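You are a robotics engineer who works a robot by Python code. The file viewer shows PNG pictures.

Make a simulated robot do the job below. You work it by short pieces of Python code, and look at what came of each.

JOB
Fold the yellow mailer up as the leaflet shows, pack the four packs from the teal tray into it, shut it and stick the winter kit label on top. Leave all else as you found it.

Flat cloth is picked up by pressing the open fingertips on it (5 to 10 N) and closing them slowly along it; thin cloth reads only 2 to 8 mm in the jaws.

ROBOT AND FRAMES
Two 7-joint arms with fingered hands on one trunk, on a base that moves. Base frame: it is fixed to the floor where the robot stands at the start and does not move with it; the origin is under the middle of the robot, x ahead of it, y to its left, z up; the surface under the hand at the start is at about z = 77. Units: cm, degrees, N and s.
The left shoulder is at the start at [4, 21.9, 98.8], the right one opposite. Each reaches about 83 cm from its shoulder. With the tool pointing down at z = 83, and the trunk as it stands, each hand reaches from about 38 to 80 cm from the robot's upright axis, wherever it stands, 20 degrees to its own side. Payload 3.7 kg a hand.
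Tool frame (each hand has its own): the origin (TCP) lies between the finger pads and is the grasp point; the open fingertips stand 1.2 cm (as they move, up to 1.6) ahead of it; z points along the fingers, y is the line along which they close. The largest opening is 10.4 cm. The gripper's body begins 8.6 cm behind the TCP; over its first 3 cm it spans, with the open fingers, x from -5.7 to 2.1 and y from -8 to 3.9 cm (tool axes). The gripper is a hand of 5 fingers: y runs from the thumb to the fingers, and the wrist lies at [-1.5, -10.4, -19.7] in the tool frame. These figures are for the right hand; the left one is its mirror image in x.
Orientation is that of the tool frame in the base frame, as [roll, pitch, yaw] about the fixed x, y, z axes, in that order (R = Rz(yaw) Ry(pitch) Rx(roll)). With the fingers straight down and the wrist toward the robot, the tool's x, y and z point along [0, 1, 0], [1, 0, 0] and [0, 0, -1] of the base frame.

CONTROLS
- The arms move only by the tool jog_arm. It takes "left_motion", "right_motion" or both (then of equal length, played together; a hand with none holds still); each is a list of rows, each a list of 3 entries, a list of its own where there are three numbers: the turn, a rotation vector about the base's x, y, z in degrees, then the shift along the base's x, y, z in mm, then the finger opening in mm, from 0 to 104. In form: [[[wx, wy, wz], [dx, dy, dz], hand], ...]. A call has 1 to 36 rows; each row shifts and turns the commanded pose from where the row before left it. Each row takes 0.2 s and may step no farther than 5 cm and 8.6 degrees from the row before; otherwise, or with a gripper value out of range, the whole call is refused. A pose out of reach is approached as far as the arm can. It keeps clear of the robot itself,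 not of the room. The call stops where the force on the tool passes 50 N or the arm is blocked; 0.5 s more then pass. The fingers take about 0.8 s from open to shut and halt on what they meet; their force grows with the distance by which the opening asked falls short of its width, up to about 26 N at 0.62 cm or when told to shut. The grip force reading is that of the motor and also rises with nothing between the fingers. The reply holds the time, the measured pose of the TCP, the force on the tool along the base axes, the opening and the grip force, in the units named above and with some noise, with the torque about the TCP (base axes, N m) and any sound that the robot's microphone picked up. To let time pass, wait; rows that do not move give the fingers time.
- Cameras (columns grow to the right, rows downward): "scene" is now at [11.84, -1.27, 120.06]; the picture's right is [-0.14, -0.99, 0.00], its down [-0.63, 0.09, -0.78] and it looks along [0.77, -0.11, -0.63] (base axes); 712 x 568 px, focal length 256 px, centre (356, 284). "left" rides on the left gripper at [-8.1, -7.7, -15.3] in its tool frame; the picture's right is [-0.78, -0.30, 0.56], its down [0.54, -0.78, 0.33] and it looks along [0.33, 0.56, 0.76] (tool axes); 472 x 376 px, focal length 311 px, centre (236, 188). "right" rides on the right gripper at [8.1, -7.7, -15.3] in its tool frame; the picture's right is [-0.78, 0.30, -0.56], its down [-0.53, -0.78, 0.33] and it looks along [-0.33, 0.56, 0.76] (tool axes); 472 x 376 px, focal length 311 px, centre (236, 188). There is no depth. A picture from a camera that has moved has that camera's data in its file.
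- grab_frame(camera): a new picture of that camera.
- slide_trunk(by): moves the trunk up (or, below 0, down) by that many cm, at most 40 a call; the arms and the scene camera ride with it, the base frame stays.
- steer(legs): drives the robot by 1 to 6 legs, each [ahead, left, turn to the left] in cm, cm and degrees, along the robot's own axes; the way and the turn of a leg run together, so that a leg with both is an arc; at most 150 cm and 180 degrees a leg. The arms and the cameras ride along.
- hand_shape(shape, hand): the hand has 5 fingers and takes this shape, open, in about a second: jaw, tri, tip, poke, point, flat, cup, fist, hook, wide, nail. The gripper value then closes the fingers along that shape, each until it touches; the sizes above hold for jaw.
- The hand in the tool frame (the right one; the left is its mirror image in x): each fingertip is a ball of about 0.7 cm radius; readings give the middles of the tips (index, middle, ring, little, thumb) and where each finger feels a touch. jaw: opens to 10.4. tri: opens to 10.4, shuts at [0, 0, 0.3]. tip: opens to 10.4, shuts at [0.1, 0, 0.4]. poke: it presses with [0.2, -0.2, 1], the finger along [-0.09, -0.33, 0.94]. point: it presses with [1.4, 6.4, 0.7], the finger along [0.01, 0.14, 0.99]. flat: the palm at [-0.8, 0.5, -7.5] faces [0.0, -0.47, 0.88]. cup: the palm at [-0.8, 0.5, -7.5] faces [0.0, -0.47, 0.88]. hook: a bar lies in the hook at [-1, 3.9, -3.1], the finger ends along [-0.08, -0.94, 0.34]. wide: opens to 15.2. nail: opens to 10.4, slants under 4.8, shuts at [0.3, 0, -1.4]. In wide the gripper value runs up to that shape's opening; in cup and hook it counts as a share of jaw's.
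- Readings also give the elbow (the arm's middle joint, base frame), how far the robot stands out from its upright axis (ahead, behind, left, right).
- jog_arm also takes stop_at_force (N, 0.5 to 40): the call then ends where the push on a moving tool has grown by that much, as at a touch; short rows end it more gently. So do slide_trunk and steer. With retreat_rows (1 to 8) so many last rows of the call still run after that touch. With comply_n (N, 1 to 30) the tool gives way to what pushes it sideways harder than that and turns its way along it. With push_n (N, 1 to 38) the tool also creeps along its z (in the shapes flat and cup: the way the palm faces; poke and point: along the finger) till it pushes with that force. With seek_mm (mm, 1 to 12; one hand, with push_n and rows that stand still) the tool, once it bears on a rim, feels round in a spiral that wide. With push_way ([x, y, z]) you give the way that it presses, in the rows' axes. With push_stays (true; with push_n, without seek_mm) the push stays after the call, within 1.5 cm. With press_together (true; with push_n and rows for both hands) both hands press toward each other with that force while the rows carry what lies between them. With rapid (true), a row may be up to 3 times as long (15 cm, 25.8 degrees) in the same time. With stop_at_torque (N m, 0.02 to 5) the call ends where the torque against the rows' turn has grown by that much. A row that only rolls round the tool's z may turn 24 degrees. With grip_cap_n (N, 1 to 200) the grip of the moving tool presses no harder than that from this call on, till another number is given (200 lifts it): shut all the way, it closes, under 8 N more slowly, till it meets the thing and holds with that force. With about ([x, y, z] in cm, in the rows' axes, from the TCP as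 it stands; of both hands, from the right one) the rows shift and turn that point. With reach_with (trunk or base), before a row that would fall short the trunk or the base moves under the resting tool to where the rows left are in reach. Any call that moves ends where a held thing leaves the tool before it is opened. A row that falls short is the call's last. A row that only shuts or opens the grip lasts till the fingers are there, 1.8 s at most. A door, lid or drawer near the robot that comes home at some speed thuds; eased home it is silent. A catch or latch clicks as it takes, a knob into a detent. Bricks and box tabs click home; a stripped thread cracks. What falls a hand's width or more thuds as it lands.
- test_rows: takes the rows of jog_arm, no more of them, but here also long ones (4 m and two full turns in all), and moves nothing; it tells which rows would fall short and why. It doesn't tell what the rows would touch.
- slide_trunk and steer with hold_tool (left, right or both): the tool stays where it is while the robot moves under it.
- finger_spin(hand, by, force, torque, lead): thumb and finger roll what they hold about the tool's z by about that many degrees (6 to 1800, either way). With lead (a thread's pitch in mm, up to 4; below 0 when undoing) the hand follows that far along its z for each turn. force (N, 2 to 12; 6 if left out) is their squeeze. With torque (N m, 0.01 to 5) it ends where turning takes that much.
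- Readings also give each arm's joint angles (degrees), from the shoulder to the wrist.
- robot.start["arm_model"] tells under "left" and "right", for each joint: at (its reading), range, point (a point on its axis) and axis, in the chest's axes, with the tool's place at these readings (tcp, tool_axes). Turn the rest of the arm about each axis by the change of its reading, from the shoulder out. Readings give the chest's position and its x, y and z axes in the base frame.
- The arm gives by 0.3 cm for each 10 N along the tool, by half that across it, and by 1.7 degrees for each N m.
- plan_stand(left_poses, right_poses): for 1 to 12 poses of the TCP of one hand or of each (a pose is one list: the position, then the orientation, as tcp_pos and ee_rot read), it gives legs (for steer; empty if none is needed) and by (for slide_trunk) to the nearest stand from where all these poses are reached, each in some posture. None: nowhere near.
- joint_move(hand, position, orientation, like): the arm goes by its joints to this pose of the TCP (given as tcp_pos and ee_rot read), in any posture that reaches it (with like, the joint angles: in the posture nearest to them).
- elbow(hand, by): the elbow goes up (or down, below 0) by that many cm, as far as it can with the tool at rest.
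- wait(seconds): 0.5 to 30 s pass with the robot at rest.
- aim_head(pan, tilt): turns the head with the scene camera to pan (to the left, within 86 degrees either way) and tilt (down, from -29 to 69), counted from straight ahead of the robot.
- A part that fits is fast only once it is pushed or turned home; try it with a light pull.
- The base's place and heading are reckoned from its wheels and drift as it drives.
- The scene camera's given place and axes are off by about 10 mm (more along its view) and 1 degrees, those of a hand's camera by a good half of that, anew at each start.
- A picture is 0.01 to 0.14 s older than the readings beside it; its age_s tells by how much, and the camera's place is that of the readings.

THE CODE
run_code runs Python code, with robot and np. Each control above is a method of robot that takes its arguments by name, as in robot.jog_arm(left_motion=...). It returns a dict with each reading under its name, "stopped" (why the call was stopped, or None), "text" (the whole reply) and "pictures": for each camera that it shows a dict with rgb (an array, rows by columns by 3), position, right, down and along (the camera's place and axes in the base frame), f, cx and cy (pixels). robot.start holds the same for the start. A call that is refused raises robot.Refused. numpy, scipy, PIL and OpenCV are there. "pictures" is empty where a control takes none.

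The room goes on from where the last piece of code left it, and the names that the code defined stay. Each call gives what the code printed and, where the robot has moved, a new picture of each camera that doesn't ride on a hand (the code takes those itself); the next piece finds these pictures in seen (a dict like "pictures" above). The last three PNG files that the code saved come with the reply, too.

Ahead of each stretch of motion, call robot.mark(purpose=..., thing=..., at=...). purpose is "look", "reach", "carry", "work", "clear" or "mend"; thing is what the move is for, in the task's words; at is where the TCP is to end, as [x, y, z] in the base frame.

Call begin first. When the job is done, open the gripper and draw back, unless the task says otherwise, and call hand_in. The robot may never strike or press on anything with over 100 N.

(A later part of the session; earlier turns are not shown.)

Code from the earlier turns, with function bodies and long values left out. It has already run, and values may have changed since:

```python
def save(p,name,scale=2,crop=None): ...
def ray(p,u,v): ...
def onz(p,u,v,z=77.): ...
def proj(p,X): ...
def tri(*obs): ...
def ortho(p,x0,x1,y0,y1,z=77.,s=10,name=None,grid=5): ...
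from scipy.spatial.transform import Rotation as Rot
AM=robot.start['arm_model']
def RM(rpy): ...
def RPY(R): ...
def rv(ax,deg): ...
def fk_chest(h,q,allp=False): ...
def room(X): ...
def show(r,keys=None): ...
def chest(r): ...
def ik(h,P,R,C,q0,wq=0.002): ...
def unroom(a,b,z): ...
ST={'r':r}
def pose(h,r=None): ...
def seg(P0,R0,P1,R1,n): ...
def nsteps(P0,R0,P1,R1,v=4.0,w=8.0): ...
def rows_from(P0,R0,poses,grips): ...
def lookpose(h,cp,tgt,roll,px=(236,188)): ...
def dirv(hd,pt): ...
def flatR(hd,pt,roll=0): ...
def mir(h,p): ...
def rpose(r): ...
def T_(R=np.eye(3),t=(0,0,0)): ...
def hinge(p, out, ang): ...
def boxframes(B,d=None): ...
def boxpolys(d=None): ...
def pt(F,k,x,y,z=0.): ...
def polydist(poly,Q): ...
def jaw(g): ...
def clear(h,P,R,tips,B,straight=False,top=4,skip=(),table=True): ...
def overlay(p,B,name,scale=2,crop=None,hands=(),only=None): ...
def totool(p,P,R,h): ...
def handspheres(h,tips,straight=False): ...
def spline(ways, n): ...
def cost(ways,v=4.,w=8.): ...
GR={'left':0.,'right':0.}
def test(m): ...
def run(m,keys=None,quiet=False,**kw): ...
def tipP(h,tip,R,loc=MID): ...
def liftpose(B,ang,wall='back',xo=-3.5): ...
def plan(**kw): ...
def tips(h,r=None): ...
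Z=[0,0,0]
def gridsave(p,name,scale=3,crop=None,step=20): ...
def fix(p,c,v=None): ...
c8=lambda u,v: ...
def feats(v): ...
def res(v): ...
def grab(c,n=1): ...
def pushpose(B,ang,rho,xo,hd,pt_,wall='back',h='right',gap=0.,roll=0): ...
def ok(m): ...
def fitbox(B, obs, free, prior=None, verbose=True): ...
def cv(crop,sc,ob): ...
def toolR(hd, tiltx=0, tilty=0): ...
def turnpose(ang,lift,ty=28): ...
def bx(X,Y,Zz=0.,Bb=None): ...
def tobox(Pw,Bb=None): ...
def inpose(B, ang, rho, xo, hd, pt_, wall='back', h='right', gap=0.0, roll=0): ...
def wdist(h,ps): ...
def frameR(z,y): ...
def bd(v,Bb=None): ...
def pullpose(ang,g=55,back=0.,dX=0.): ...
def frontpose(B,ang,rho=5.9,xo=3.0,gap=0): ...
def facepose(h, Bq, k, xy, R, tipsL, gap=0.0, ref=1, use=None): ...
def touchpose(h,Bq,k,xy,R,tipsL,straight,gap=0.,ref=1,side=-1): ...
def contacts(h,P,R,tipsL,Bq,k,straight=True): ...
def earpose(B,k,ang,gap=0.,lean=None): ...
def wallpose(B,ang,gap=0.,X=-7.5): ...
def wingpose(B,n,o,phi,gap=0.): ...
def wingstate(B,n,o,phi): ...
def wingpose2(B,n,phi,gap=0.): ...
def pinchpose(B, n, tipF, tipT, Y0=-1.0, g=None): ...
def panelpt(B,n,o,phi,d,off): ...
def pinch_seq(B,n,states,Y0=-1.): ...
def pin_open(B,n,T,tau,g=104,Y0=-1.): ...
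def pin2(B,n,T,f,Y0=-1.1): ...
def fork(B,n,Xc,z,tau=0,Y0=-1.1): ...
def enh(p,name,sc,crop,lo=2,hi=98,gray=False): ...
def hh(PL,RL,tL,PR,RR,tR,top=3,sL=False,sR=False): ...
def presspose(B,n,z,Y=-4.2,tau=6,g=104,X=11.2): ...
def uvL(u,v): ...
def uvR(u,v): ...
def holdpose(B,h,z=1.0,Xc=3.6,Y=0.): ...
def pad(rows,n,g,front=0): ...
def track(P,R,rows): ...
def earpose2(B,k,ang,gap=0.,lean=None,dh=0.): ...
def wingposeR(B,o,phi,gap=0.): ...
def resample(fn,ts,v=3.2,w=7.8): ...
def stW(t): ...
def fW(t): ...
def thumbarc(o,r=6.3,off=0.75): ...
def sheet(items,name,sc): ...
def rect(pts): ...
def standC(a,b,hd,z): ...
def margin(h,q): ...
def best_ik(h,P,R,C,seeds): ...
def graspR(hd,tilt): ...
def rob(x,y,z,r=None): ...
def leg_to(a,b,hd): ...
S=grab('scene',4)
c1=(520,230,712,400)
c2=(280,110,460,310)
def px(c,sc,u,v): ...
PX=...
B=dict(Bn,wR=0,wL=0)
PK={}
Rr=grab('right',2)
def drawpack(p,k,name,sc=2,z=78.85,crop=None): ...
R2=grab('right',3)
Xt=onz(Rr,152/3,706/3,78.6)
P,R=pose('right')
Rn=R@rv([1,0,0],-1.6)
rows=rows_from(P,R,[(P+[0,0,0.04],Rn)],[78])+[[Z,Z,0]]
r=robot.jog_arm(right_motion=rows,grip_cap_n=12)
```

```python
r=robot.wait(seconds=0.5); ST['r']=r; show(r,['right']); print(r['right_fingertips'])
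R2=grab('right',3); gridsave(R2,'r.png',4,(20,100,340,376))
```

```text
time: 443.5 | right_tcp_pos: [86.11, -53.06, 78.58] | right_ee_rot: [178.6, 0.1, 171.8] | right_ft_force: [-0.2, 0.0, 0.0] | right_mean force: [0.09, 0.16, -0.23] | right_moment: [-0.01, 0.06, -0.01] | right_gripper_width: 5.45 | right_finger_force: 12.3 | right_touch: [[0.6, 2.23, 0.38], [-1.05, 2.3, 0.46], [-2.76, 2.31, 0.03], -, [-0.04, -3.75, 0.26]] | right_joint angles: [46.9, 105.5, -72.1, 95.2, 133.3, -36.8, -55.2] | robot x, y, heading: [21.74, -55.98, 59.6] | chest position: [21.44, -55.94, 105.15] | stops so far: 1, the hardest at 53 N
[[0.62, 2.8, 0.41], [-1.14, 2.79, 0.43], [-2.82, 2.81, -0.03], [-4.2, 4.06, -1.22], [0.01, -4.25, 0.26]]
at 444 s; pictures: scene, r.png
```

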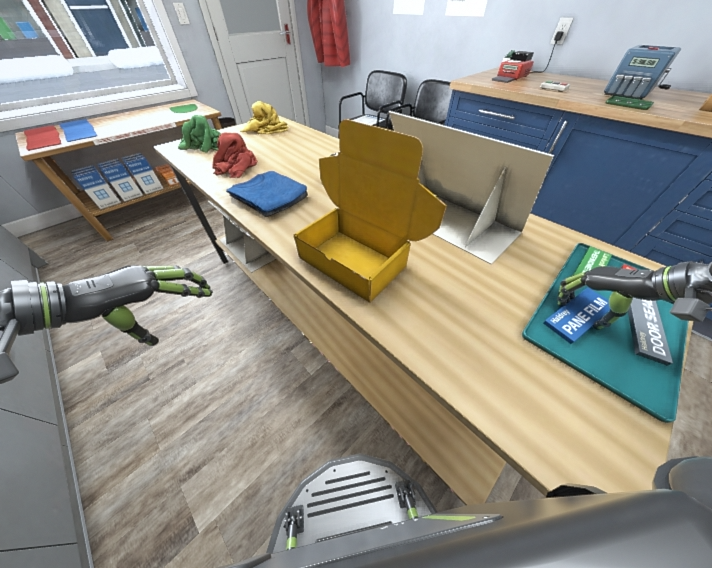

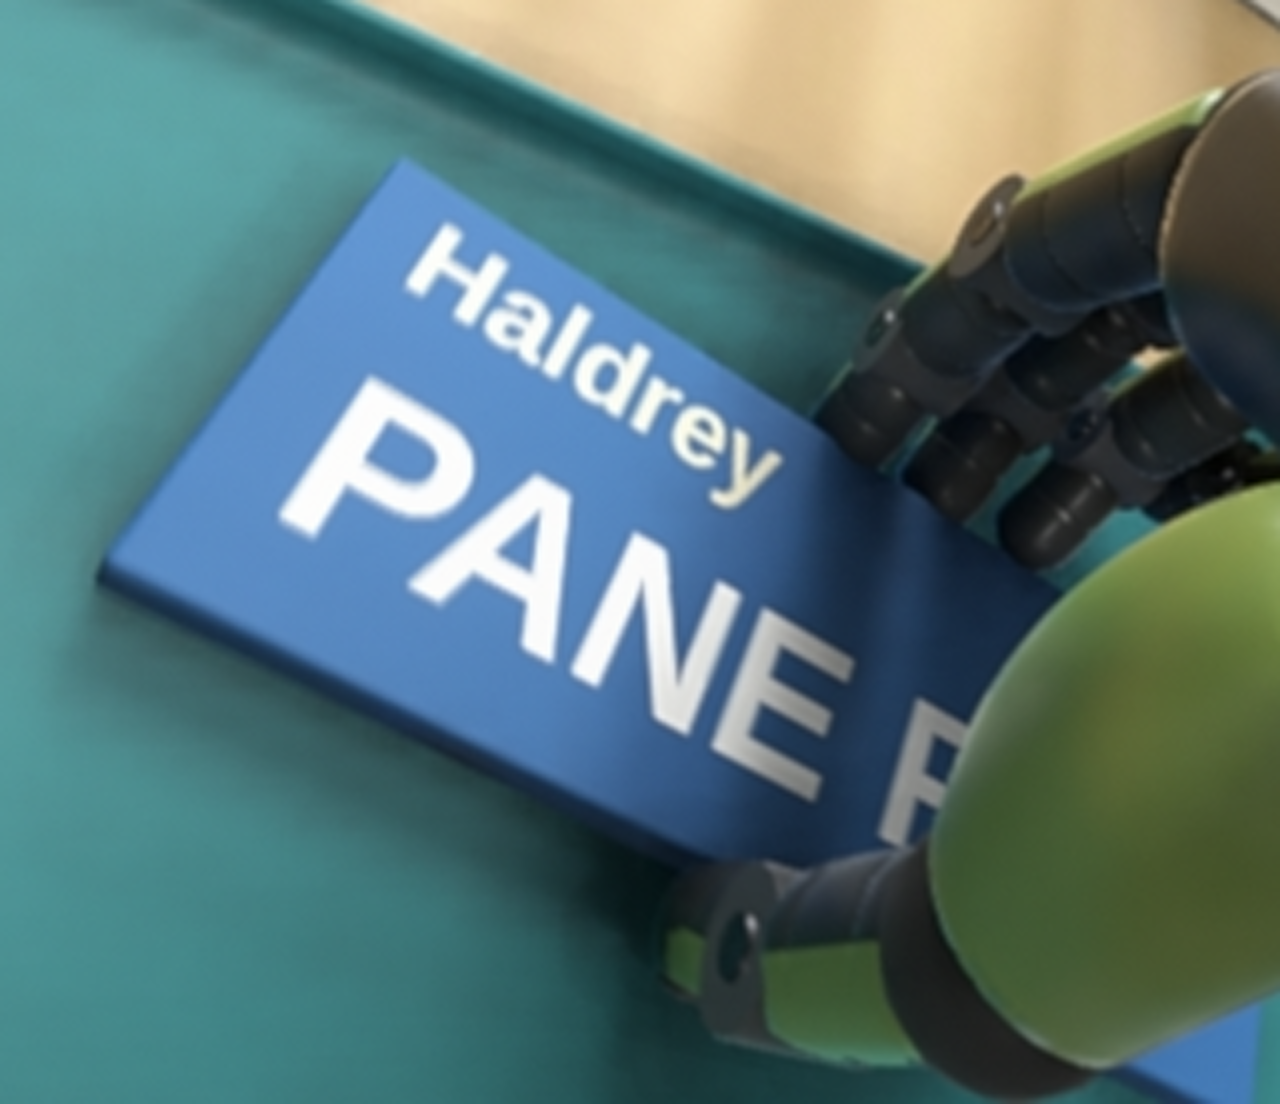

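```python
def carry_path(Pend,Rend,zc=90.0,via=(30,1)):
    P,R=pose('right'); 
    from scipy.spatial.transform import Slerp
    sl=Slerp([0,1],Rot.from_matrix([R,Rend])); Rs=lambda t:sl(t).as_matrix()
    Pb=tobox(P); E=tobox(Pend)
    W=[(P+[0,0,3.0],R),(bx(*(Pb[:2]*0.75+np.array(via)*0.25),8.5),Rs(0.15)),(bx(via[0],via[1],zc-B['z']),Rs(0.65)),(bx(12,E[1],zc-B['z']),Rs(0.98)),(bx(E[0]+1.0,E[1],zc-B['z']-0.8),Rend),(bx(E[0],E[1],7.5),Rend),(Pend,Rend)]
    return W
def packclear(ps,c,L,W,zb=1.1):
    F=boxframes(B); Pl=boxpolys(); out=[]
    g=np.array([[c[0]+a,c[1]+b,zb] for a in np.linspace(-L/2,L/2,9) for b in (-W/2,0,W/2)])
    for P,R in ps:
        Wc=g@R.T+P; out.append(min(polydist(Pl[k],(Wc-F[k][:3,3])@F[k][:3,:3]).min() for k in Pl if k!='base'))
    return np.round(out,1)
Rp=toolR(B['yaw']+90,1.4); Pe=bx(-0.3,0.7,2.2)
m,ps=plan(right=carry_path(Pe,Rp),v=4.0,gr=0)
print(len(ps['right']),wdist('right',ps['right']))
print(packclear(ps['right'],(-0.3,-0.73),17.1,5.9))
print([clear('right',P,R,tips('right'),B,top=1)[0] for P,R in ps['right']])
print(np.round([tobox(P) for P,R in ps['right']],1).tolist()); print(ok(m))
```

```text
18 [43. 40. 36. 32. 28. 26. 25. 26. 28. 32. 36. 40. 44. 48. 52. 53. 54. 54.]
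[28.3 24.5 20.7 17.4 14.6 12.6 11.   9.6  6.5  4.   3.6  3.5  3.5  3.3  3.1  2.7  2.8  2.8]
[(-1.5, 'table', 'th'), (-1.5, 'table', 'th'), (-1.5, 'table', 'th'), (-0.9, 'table', 'idx'), (-0.6, 'table', 'mid'), (0.3, 'table', 'mid'), (0.8, 'table', 'mid'), (1.0, 'table', 'mid'), (1.0, 'table', 'mid'), (1.0, 'table', 'mid'), (0.3, 'front', 'mid'), (-0.9, 'front', 'ring'), (-0.5, 'front', 'lit'), (-0.9, 'inL', 'mid'), (0.1, 'outL', 'lit'), (-0.9, 'table', 'idx'), (-1.5, 'table', 'th'), (-1.5, 'table', 'th')]
[[49.0, 17.4, 4.9], [46.7, 15.4, 7.3], [43.7, 12.8, 8.8], [41.0, 10.1, 10.1], [38.3, 7.0, 11.2], [35.4, 4.2, 12.0], [32.4, 2.0, 12.6], [29.4, 0.9, 12.8], [25.9, 0.5, 12.8], [22.0, 0.5, 12.8], [18.0, 0.6, 12.8], [13.9, 0.7, 12.8], [9.8, 0.7, 12.7], [5.2, 0.7, 12.6], [1.6, 0.7, 12.2], [0.0, 0.7, 10.3], [-0.3, 0.7, 6.1], [-0.3, 0.7, 2.2]]
True
at 446 s; pictures: scene
```

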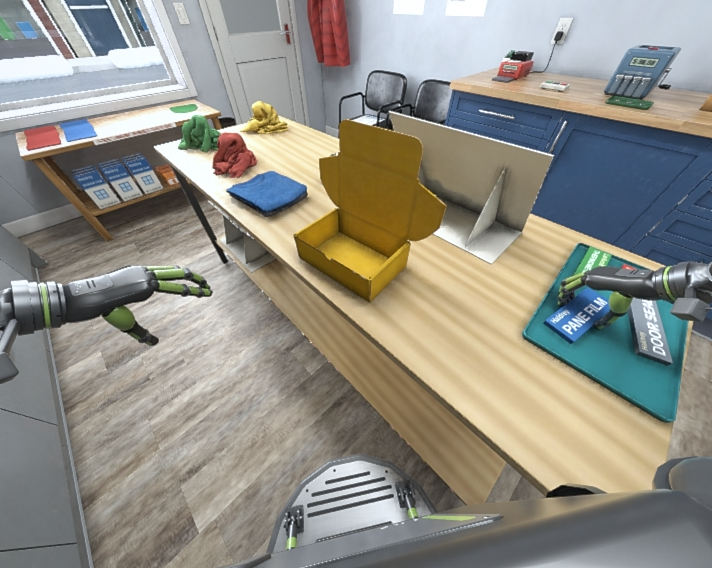

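```python
from scipy.spatial.transform import Slerp
def carry_path(Pend,Rend,zc=89.5,via=(31,5.5),fr=(0.08,0.5,0.97)):
    P,R=pose('right'); sl=Slerp([0,1],Rot.from_matrix([R,Rend])); Rs=lambda t:sl(t).as_matrix()
    Pb=tobox(P); E=tobox(Pend)
    return [(P+[0,0,3.0],R),(bx(*(Pb[:2]*0.72+np.array(via)*0.28),8.5),Rs(fr[0])),(bx(via[0],via[1],zc-B['z']),Rs(fr[1])),(bx(14,E[1],zc-B['z']),Rs(fr[2])),(bx(E[0]+1.0,E[1],zc-B['z']-0.8),Rend),(bx(E[0],E[1],max(7.5,E[2]+1.5)),Rend),(Pend,Rend)]
tt=lambda h:np.array(ST['r'][h+'_fingertips'])
m,ps=plan(right=carry_path(Pe,Rp),v=4.0,gr=0)
print(len(ps['right']),wdist('right',ps['right']))
print(packclear(ps['right'],(-0.3,-0.73),17.1,5.9))
print([clear('right',P,R,tt('right'),B,top=1)[0] for P,R in ps['right']]); print(ok(m))
```

```text
17 [44. 41. 37. 34. 31. 29. 29. 29. 32. 35. 39. 43. 48. 51. 53. 54. 54.]
[28.2 24.4 20.4 16.5 13.  10.   7.8  6.4  3.8  3.   3.   3.   2.9  2.5  2.6  2.8  2.8]
[(4.0, 'table', 'thtip'), (6.5, 'table', 'thtip'), (8.0, 'table', 'thtip'), (9.3, 'table', 'thtip'), (10.4, 'table', 'thtip'), (11.1, 'table', 'thtip'), (8.3, 'wR', 'idx'), (5.2, 'wR', 'idx'), (2.5, 'wR', 'idx'), (1.0, 'wR', 'mid'), (1.5, 'wR', 'mid'), (1.8, 'lid', 'mid'), (1.8, 'lid', 'mid'), (1.7, 'lid', 'mid'), (1.6, 'lid', 'mid'), (1.5, 'lid', 'mid'), (1.1, 'base', 'thtip')]
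True
at 448 s; pictures: scene
```

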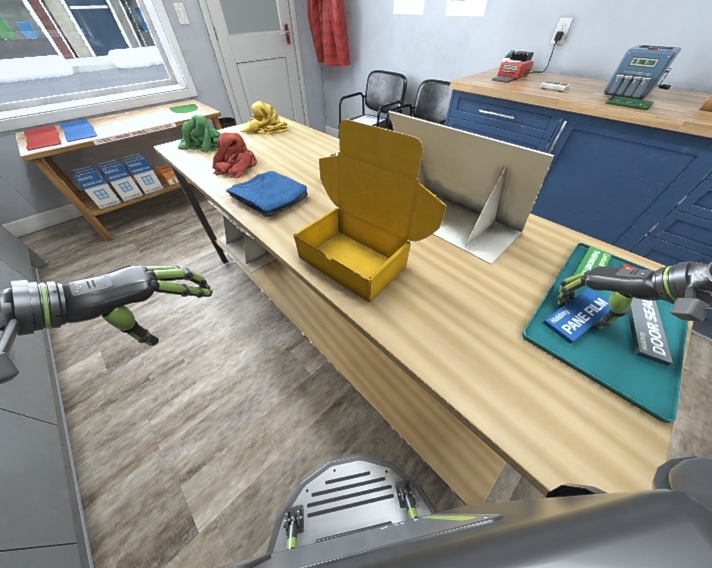

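```python
def carry_path(Pend,Rend,zc=89.5,via=(31,4.3),fr=(0.08,0.5,0.97)):
    P,R=pose('right'); sl=Slerp([0,1],Rot.from_matrix([R,Rend])); Rs=lambda t:sl(t).as_matrix()
    Pb=tobox(P); E=tobox(Pend)
    return [(P+[0,0,3.0],R),(bx(*(Pb[:2]*0.72+np.array(via)*0.28),8.5),Rs(fr[0])),(bx(via[0],via[1],zc-B['z']),Rs(fr[1])),(bx(14,E[1]-1.3,zc-B['z']),Rs(fr[2])),(bx(E[0]+1.0,E[1]-0.3,zc-B['z']-0.8),Rend),(bx(E[0],E[1],max(7.5,E[2]+1.5)),Rend),(Pend,Rend)]
Pe=bx(-0.3,0.6,2.2)
m,ps=plan(right=carry_path(Pe,Rp),v=3.8,gr=0)
print(wdist('right',ps['right']),packclear(ps['right'],(-0.3,-0.73),17.1,5.9).min(),min(clear('right',P,R,tt('right'),B,top=1,table=False,skip=('base',))[0] for P,R in ps['right']))
robot.mark(purpose='carry',thing='blue pack (pane film)',at=bx(-0.3,0.6,1.3).round(1).tolist())
if ok(m): r=run(m)
Rr=grab('right',2); S1=grab('scene',2); overlay(Rr,B,'r.png',2); overlay(S1,B,'s.png',5,c2)
```

```text
[44. 41. 38. 34. 31. 29. 28. 28. 29. 32. 36. 40. 44. 48. 51. 53. 54. 54.] 2.6 (1.4, 'back', 'mid')
time: 453.7 | right_tcp_pos: [60.55, -7.33, 79.77] | right_ee_rot: [178.6, -0.1, 100.4] | right_ft_force: [-0.2, 0.0, -0.9] | right_moment: [-0.02, -0.04, -0.01] | right_gripper_width: 5.39 | right_finger_force: 12.3 | right_touch: [[0.59, 2.29, 0.41], [-1.13, 2.28, 0.48], -, -, [-0.02, -3.65, 0.24]] | right_joint angles: [89.6, 9.2, -101.6, 66.2, 57.6, -90.9, 109.2] | right joints allow a turn about the tool's z of: [40.0, -150.0] | robot x, y, heading: [21.74, -55.98, 59.6] | chest position: [21.41, -55.56, 105.16] | stops so far: 1, the hardest at 53 N
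at 454 s; pictures: scene, r.png, s.png
```

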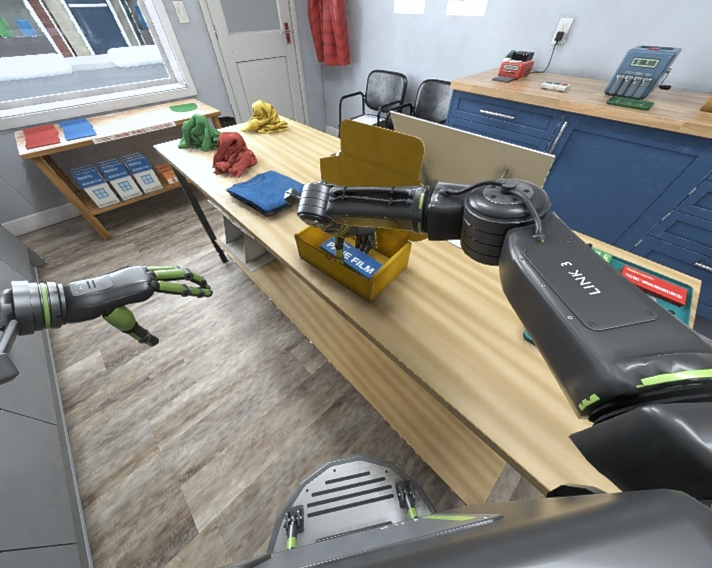

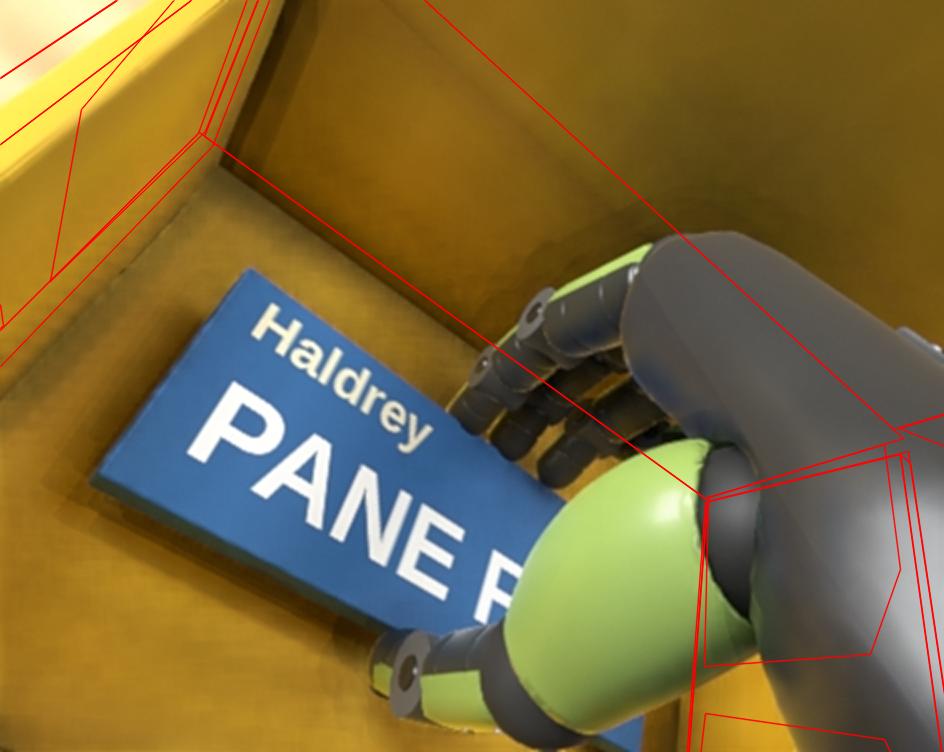

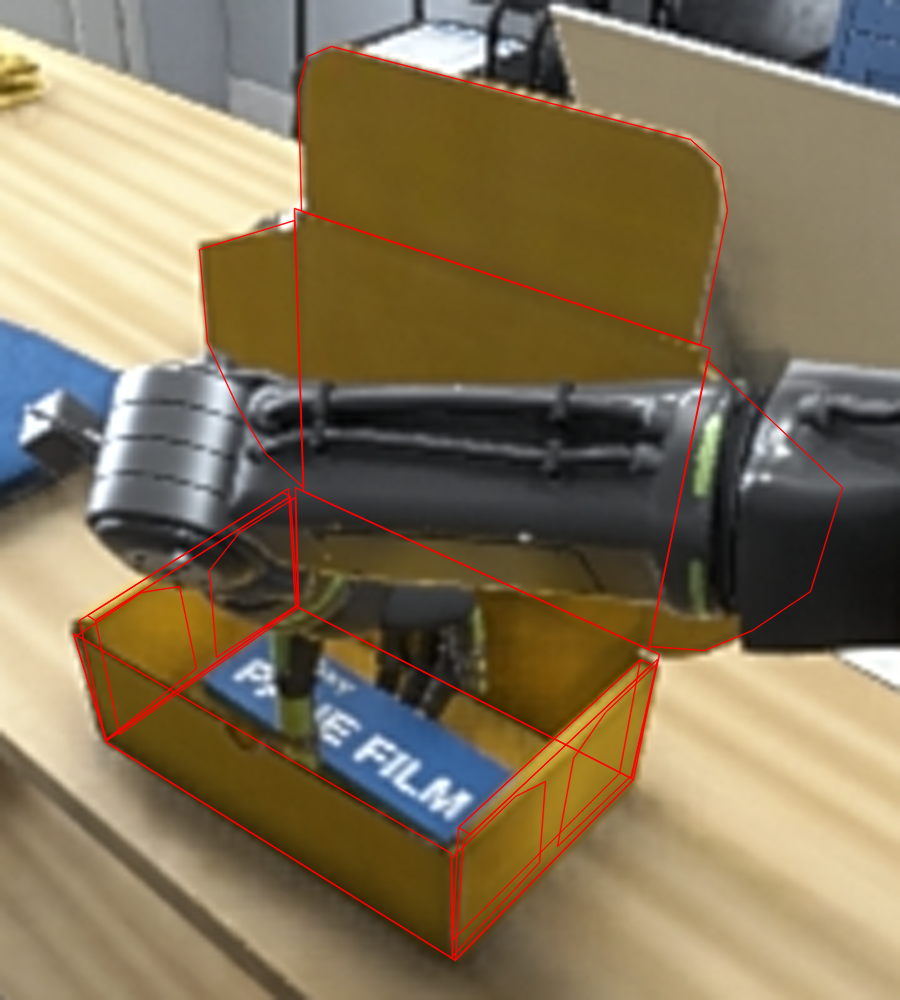

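```python
print(tobox(onz(Rr,110,82.5,77.35)))
d=bd([0.35,-0.25,0])*10/3
rows=[[Z,[d[0],d[1],-4.5],0]]*3+[[Z,[0,0,-3],0]]*3
r=robot.jog_arm(right_motion=rows,stop_at_force=2.5); ST['r']=r; show(r,['right']); print(tobox(pose('right')[0]))
```

```text
[-10.89   7.14   0.1 ]
STOPPED: stopped in row 4 (right hand): the force on the tool changed by as much as was asked; the commanded pose now lies on the row's line, as far along as the tool got | time: 457.6 | right_tcp_pos: [60.37, -7.54, 79.01] | right_ee_rot: [178.4, 0.0, 100.6] | right_ft_force: [0.1, 0.3, 1.2] | right_moment: [-0.11, -0.08, 0.05] | right_gripper_width: 5.27 | right_finger_force: 12.3 | right_touch: [[0.7, 2.31, 0.52], [-1.28, 2.28, 0.49], [-2.66, 2.32, 0.5], -, [0.06, -3.74, 0.32]] | right_joint angles: [88.8, 9.4, -101.6, 66.7, 56.9, -91.0, 109.8] | right joints allow a turn about the tool's z of: [40.0, -150.0] | robot x, y, heading: [21.74, -55.97, 59.6] | chest position: [21.4, -55.58, 105.15] | stops so far: 1, the hardest at 53 N | stopped in row 4 (right hand): the force on the tool changed by as much as was asked; the commanded pose now lies on the row's line, as far along as the tool got
[-0.22  0.25  1.76]
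at 458 s; pictures: scene
```

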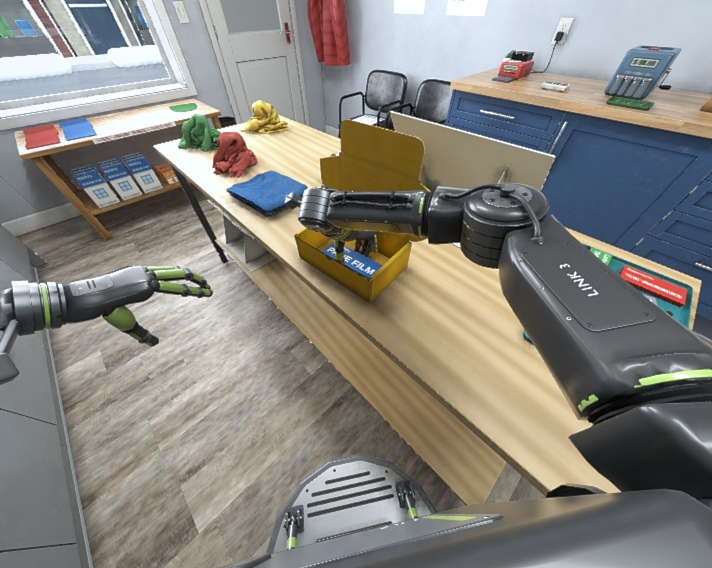

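```python
for k in PX:
    P=[onz(S,*px(c1,8,*uv),78.62)[:2]+[0,-0.15] for uv in PX[k]]; PK[k]=rect(P); print(k,np.round(PK[k][0],2),np.round(PK[k][1:],1))
def back_path(Pg,Rg,zc=88.5,via=(31,4.3),fr=(0.03,0.5,0.92),P0=None):
    P,R=pose('right'); P=P if P0 is None else P0
    sl=Slerp([0,1],Rot.from_matrix([R,Rg])); Rs=lambda t:sl(t).as_matrix()
    E=tobox(P); G=tobox(Pg)
    return [(bx(E[0],E[1],max(6.5,E[2]+2.5)),R),(bx(E[0]+3,E[1]-0.2,zc-B['z']-0.8),R),(bx(14,E[1]-0.6,zc-B['z']),Rs(fr[0])),(bx(via[0],via[1],zc-B['z']),Rs(fr[1])),(bx(*(G[:2]*0.8+np.array(via)*0.2),8.3),Rs(fr[2])),(Pg+[0,0,1.8],Rg),(Pg,Rg)]
for hd in (109.8,-70.2):
    Rg=toolR(hd,1.0); Pg=np.r_[PK['grey'][0],80.3]+0.45*Rg[:,0]
    m,ps=plan(right=back_path(Pg,Rg),v=4.0,gr=72)
    print(hd,wdist('right',ps['right']),ok(m),min(clear('right',P,R,jaw(74),B,top=1,table=False,skip=('base',))[0] for P,R in ps['right']))
print(AM['right']['range'])
```

```text
blue [ 86.8  -53.14] [-7.9 17.1  5.9]
grey [ 94.46 -63.88] [-160.2   18.3    5. ]
green [105.4  -50.19] [ 4.9 15.1  5. ]
red [108.84 -61.47] [-84.   12.2   6.1]
109.8 [53. 51. 48. 44. 40. 36. 33. 30. 29. 28. 28. 29. 31. 34. 37. 41. 45. 49. 53. 57. 58.] True (1.1, 'lid', 'mid')
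-70.2 [53. 51. 48. 45. 41. 39. 37. 36. 35. 35. 34. 34. 35. 36. 38. 40. 42. 45. 48. 49.] True (1.1, 'lid', 'mid')
[[-66.0, 170.0], [-23.0, 147.0], [-147.0, 147.0], [2.0, 144.0], [-164.0, 164.0], [-115.0, 115.0], [-172.0, 172.0]]
at 460 s; pictures: scene
```

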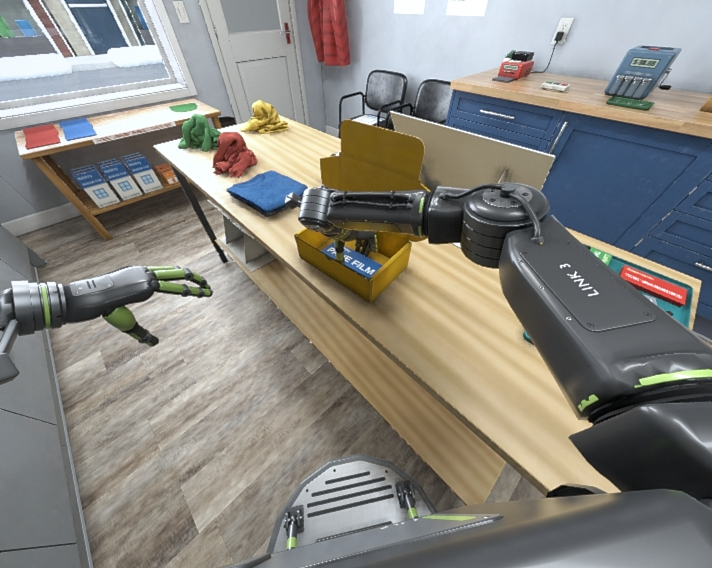

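```python
robot.mark(purpose='clear',thing='blue pack (pane film)',at=bx(0,-0.3,7).round(1).tolist())
d=bd([0,-3.0,0])
r=robot.jog_arm(right_motion=[[Z,[d[0]*0.3,d[1]*0.3,-1.5],62],[Z,[d[0]*1.5,d[1]*1.5,0],73],[Z,Z,73]]); ST['r']=r; GR['right']=73; show(r,['right']); print(r['right_fingertips'])
Rr=grab('right',2); gridsave(Rr,'r0.png',2)
if 'right_touch' not in r['text']:
    Rg=toolR(109.8,0.8); Pg=np.r_[PK['grey'][0],80.3]+0.45*Rg[:,0]
    m,ps=plan(right=back_path(Pg,Rg),v=4.0,gr=73)
    robot.mark(purpose='reach',thing='grey pack (door seal)',at=[round(Pg[0],1),round(Pg[1],1),78.7])
    if ok(m): r=run(m)
    Rr=grab('right',2); S1=grab('scene',2); drawpack(Rr,'grey','r.png',3,z=78.62); gridsave(S1,'s.png',3,(200,140,712,420))
```

```text
time: 461.7 | right_tcp_pos: [59.89, -7.94, 78.85] | right_ee_rot: [178.6, -0.2, 100.4] | right_ft_force: [-0.1, 0.2, -0.6] | right_moment: [0.01, -0.03, 0.02] | right_gripper_width: 7.42 | right_finger_force: 0.1 | right_joint angles: [88.6, 9.8, -101.4, 68.4, 56.7, -91.6, 111.1] | right joints allow a turn about the tool's z of: [40.0, -150.0] | robot x, y, heading: [21.74, -55.98, 59.6] | chest position: [21.4, -55.59, 105.16] | stops so far: 1, the hardest at 53 N
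[[0.61, 4.36, 0.42], [-1.06, 4.27, 0.29], [-2.75, 4.41, -0.01], [-4.3, 4.46, -1.35], [-0.02, -4.47, 0.32]]
time: 467.7 | right_tcp_pos: [94.34, -64.25, 80.41] | right_ee_rot: [178.9, 0.0, -160.4] | right_ft_force: [0.2, -0.4, -0.1] | right_moment: [0.0, 0.0, 0.0] | right_gripper_width: 7.42 | right_finger_force: 0.0 | right_joint angles: [100.2, 91.1, -112.9, 44.6, 136.6, -87.1, -101.1] | right joints allow a turn about the tool's z of: [260.0, -20.0] | robot x, y, heading: [21.74, -55.98, 59.6] | chest position: [21.52, -55.96, 104.86] | stops so far: 1, the hardest at 53 N
at 468 s; pictures: scene, r0.png, r.png, s.png
```

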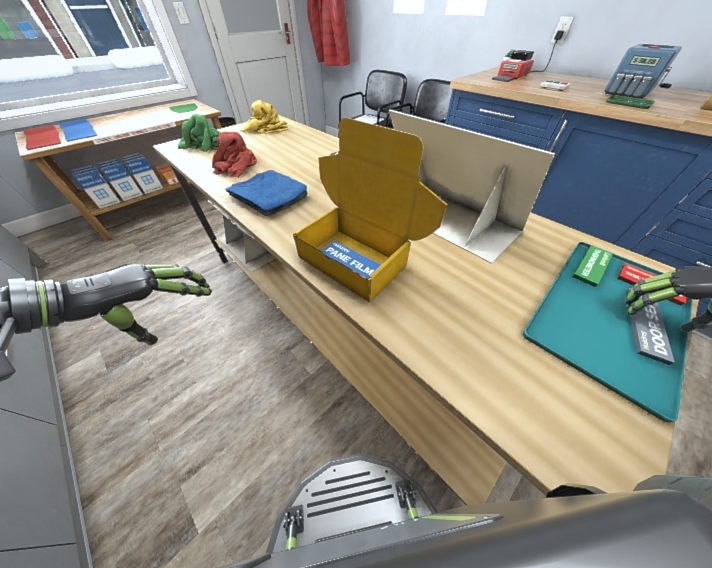

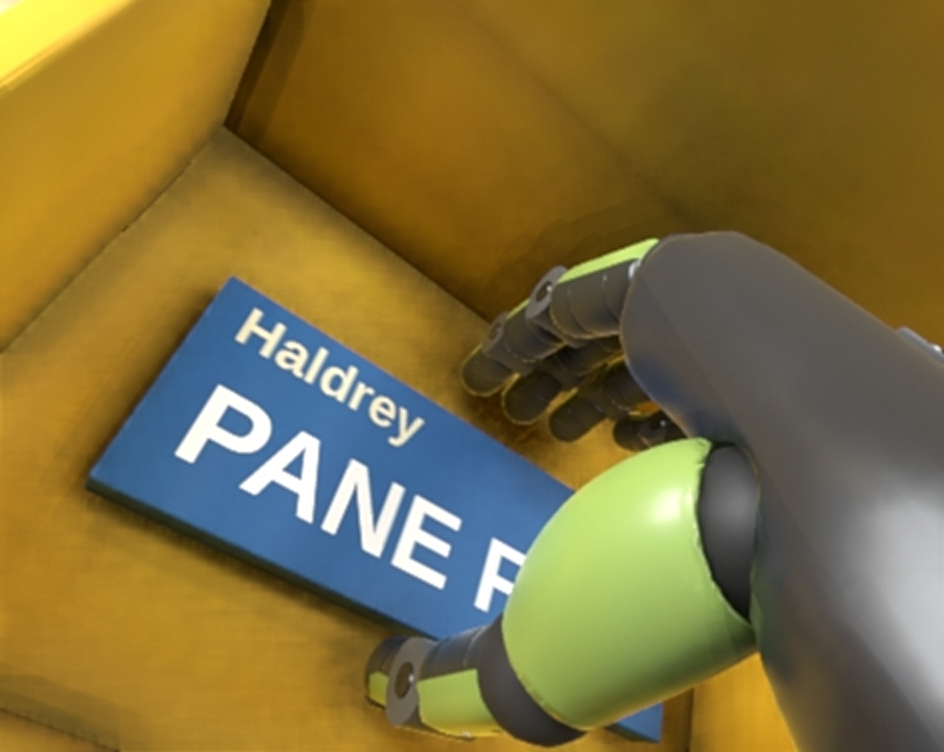

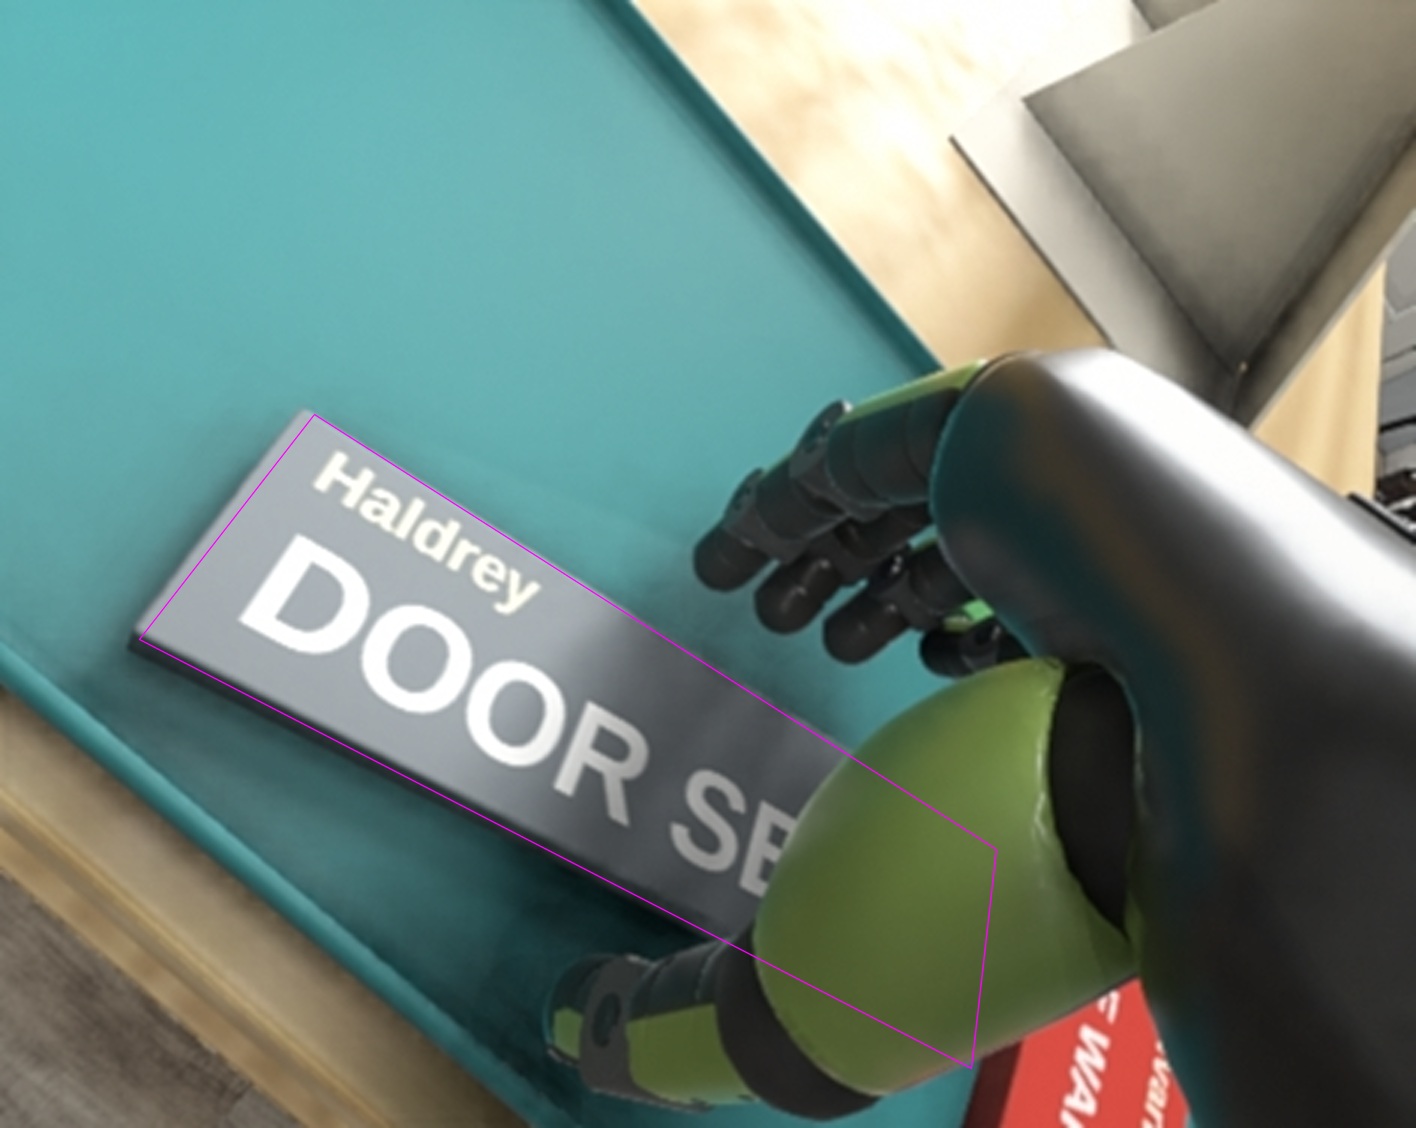

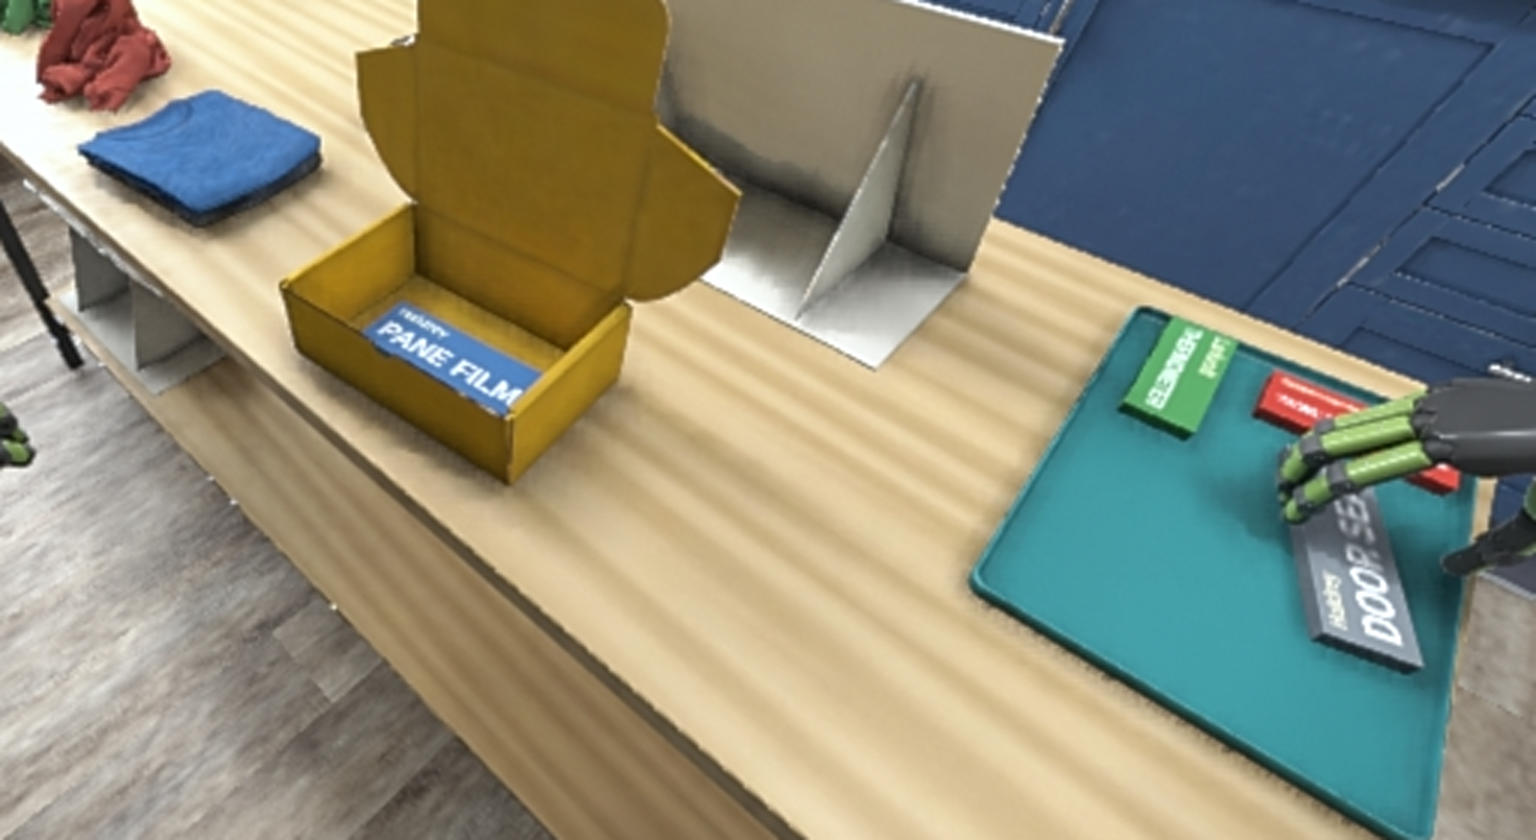

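```python
def touch_close(shift=(0,0),g=73,dz=22,back=3.0,cap=12):
    s=np.array(shift,float)*10/2
    rows=[[Z,[s[0],s[1],-dz/5],g]]*2+[[Z,[0,0,-dz/5],g]]*3+[[Z,[0,0,back],g]]
    r=robot.jog_arm(right_motion=rows,stop_at_force=3,retreat_rows=1); ST['r']=r
    print(r['stopped'] and r['stopped'][:90],r['right_tcp_pos'],r['right_ft_force'],r.get('right_touch'))
    return r
y=Rg[:,1]; r=touch_close(y[:2]*0.4+Rg[:2,0]*0.2)
print([k for k in r if 'touch' in k])
```

```text
stopped in row 6 (right hand): the force on the tool changed by as much as was asked; the  [93.82, -63.82, 78.53] [-0.6, 0.0, 1.2] [None, None, None, None, [0.37, -5.03, 1.06]]
['right_touch']
at 472 s; pictures: scene
```

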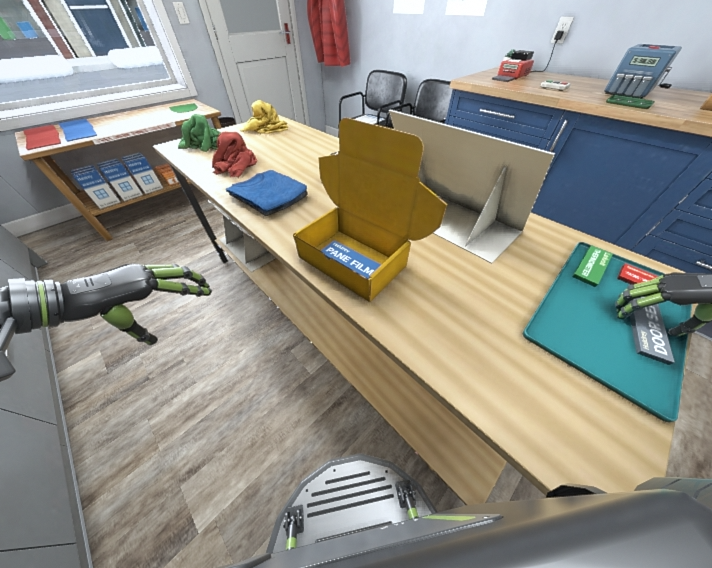

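```python
r=robot.jog_arm(right_motion=[[Z,[0,0,1.8],73],[Z,Z,0],[Z,Z,0],[Z,Z,0]],grip_cap_n=12); ST['r']=r; GR['right']=0; show(r,['right']); print(r['right_fingertips'])
R2=grab('right',3); gridsave(R2,'r.png',4,(20,100,340,376))
```

```text
time: 476.6 | right_tcp_pos: [93.77, -63.81, 78.81] | right_ee_rot: [178.9, 0.0, -160.4] | right_ft_force: [-0.8, 0.1, 0.6] | right_mean force: [-0.02, -0.11, 0.21] | right_moment: [0.0, -0.04, -0.01] | right_gripper_width: 4.32 | right_finger_force: 11.8 | right_touch: [[0.6, 2.25, 0.45], [-1.01, 2.23, 0.48], [-2.78, 2.28, 0.16], -, [0.12, -2.64, 0.34]] | right_joint angles: [98.0, 91.5, -114.3, 47.2, 139.1, -83.7, -101.7] | right joints allow a turn about the tool's z of: [260.0, -30.0] | robot x, y, heading: [21.74, -55.98, 59.6] | chest position: [21.52, -55.96, 104.86] | stops so far: 1, the hardest at 53 N
[[0.61, 2.74, 0.39], [-1.13, 2.65, 0.42], [-2.77, 2.66, -0.06], [-4.27, 2.39, -1.13], [0.11, -3.29, 0.4]]
at 477 s; pictures: scene, r.png
```

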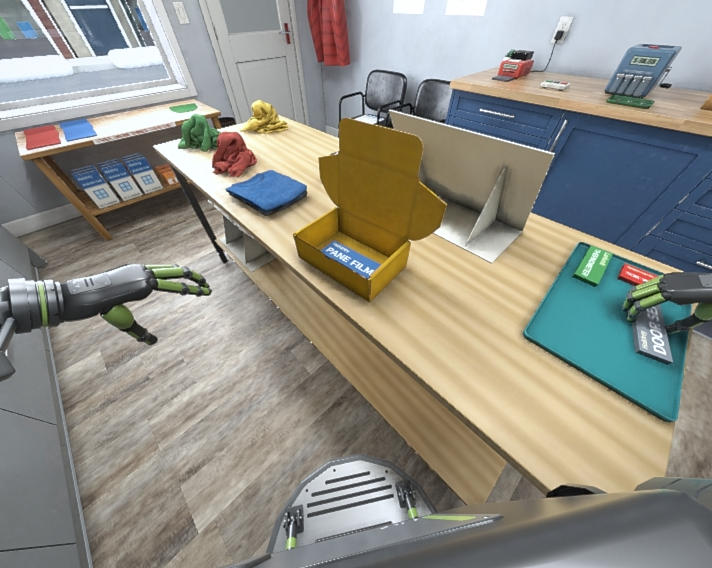

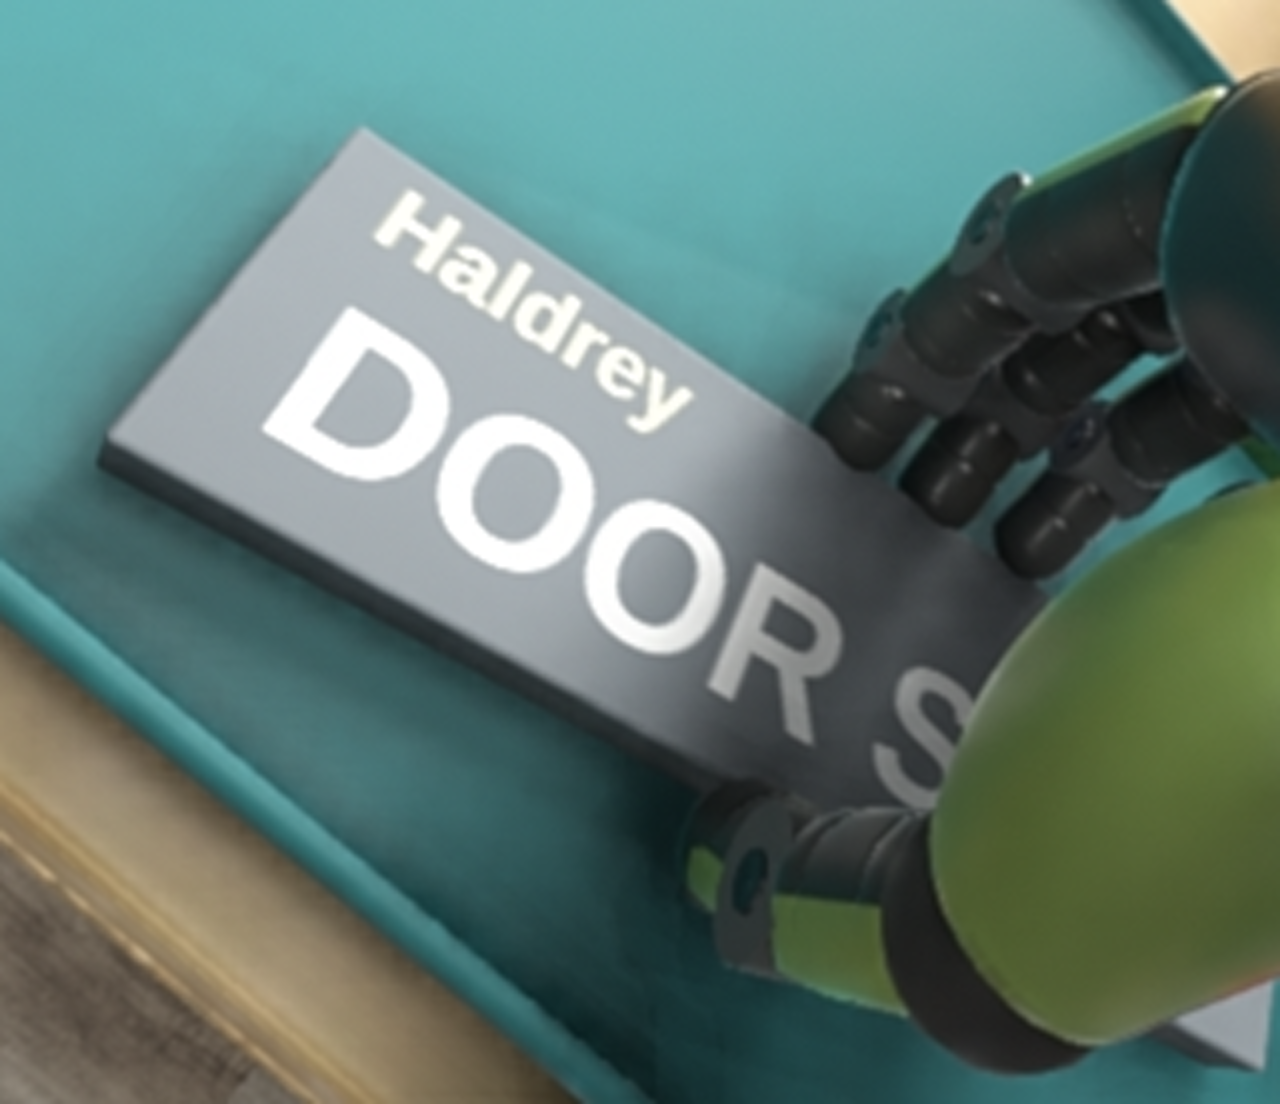

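```python
P,R=pose('right'); c3=(20,100)
Q=[(onz(R2,*px(c3,4,*uv),78.65)-P)@R for uv in ((360,128),(108,435),(1262,1043))]; print(np.round(Q,2))
cx=(Q[1][0]+Q[2][0])/2; print(cx)
Rp=toolR(B['yaw']+90,1.0); Pe=bx(0.1+cx,-0.48+0.2,3.7)
m,ps=plan(right=carry_path(Pe,Rp,fr=(0.1,0.6,0.98)),v=3.8,gr=0)
a=packclear(ps['right'],(cx,-0.2),18.4,5.0,1.3).min(); b=min(clear('right',P,R,tt('right'),B,top=1,table=False,skip=('base',))[0] for P,R in ps['right'])
print(wdist('right',ps['right']),a,b)
robot.mark(purpose='carry',thing='grey pack (door seal)',at=(Pe-[0,0,1]).round(1).tolist())
if a>1.5 and b[0]>1.2 and ok(m):
    r=run(m)
    Rr=grab('right',2); gridsave(Rr,'r.png',2)
```

```text
[[ 8.72  2.18  0.2 ]
 [ 8.82 -2.54  0.11]
 [-8.43 -2.57  0.11]]
0.1954635218705052
[57. 54. 50. 47. 43. 39. 35. 32. 30. 28. 28. 29. 30. 33. 37. 41. 45. 49. 52. 53. 53.] 2.0 (2.4, 'back', 'mid')
time: 482.7 | right_tcp_pos: [59.89, -7.81, 80.92] | right_ee_rot: [179.1, 0.3, 100.1] | right_ft_force: [1.2, 0.8, -0.4] | right_moment: [-0.01, 0.0, 0.0] | right_gripper_width: 4.24 | right_finger_force: 12.0 | right_touch: [[0.6, 2.24, 0.37], [-0.99, 2.21, 0.36], [-2.67, 2.07, 0.41], -, [0.04, -2.7, 0.28]] | right_joint angles: [93.4, 9.4, -104.2, 68.5, 62.4, -91.5, 110.6] | right joints allow a turn about the tool's z of: [40.0, -150.0] | robot x, y, heading: [21.74, -55.98, 59.6] | chest position: [21.33, -55.54, 104.65] | stops so far: 1, the hardest at 53 N
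at 483 s; pictures: scene, r.png
```

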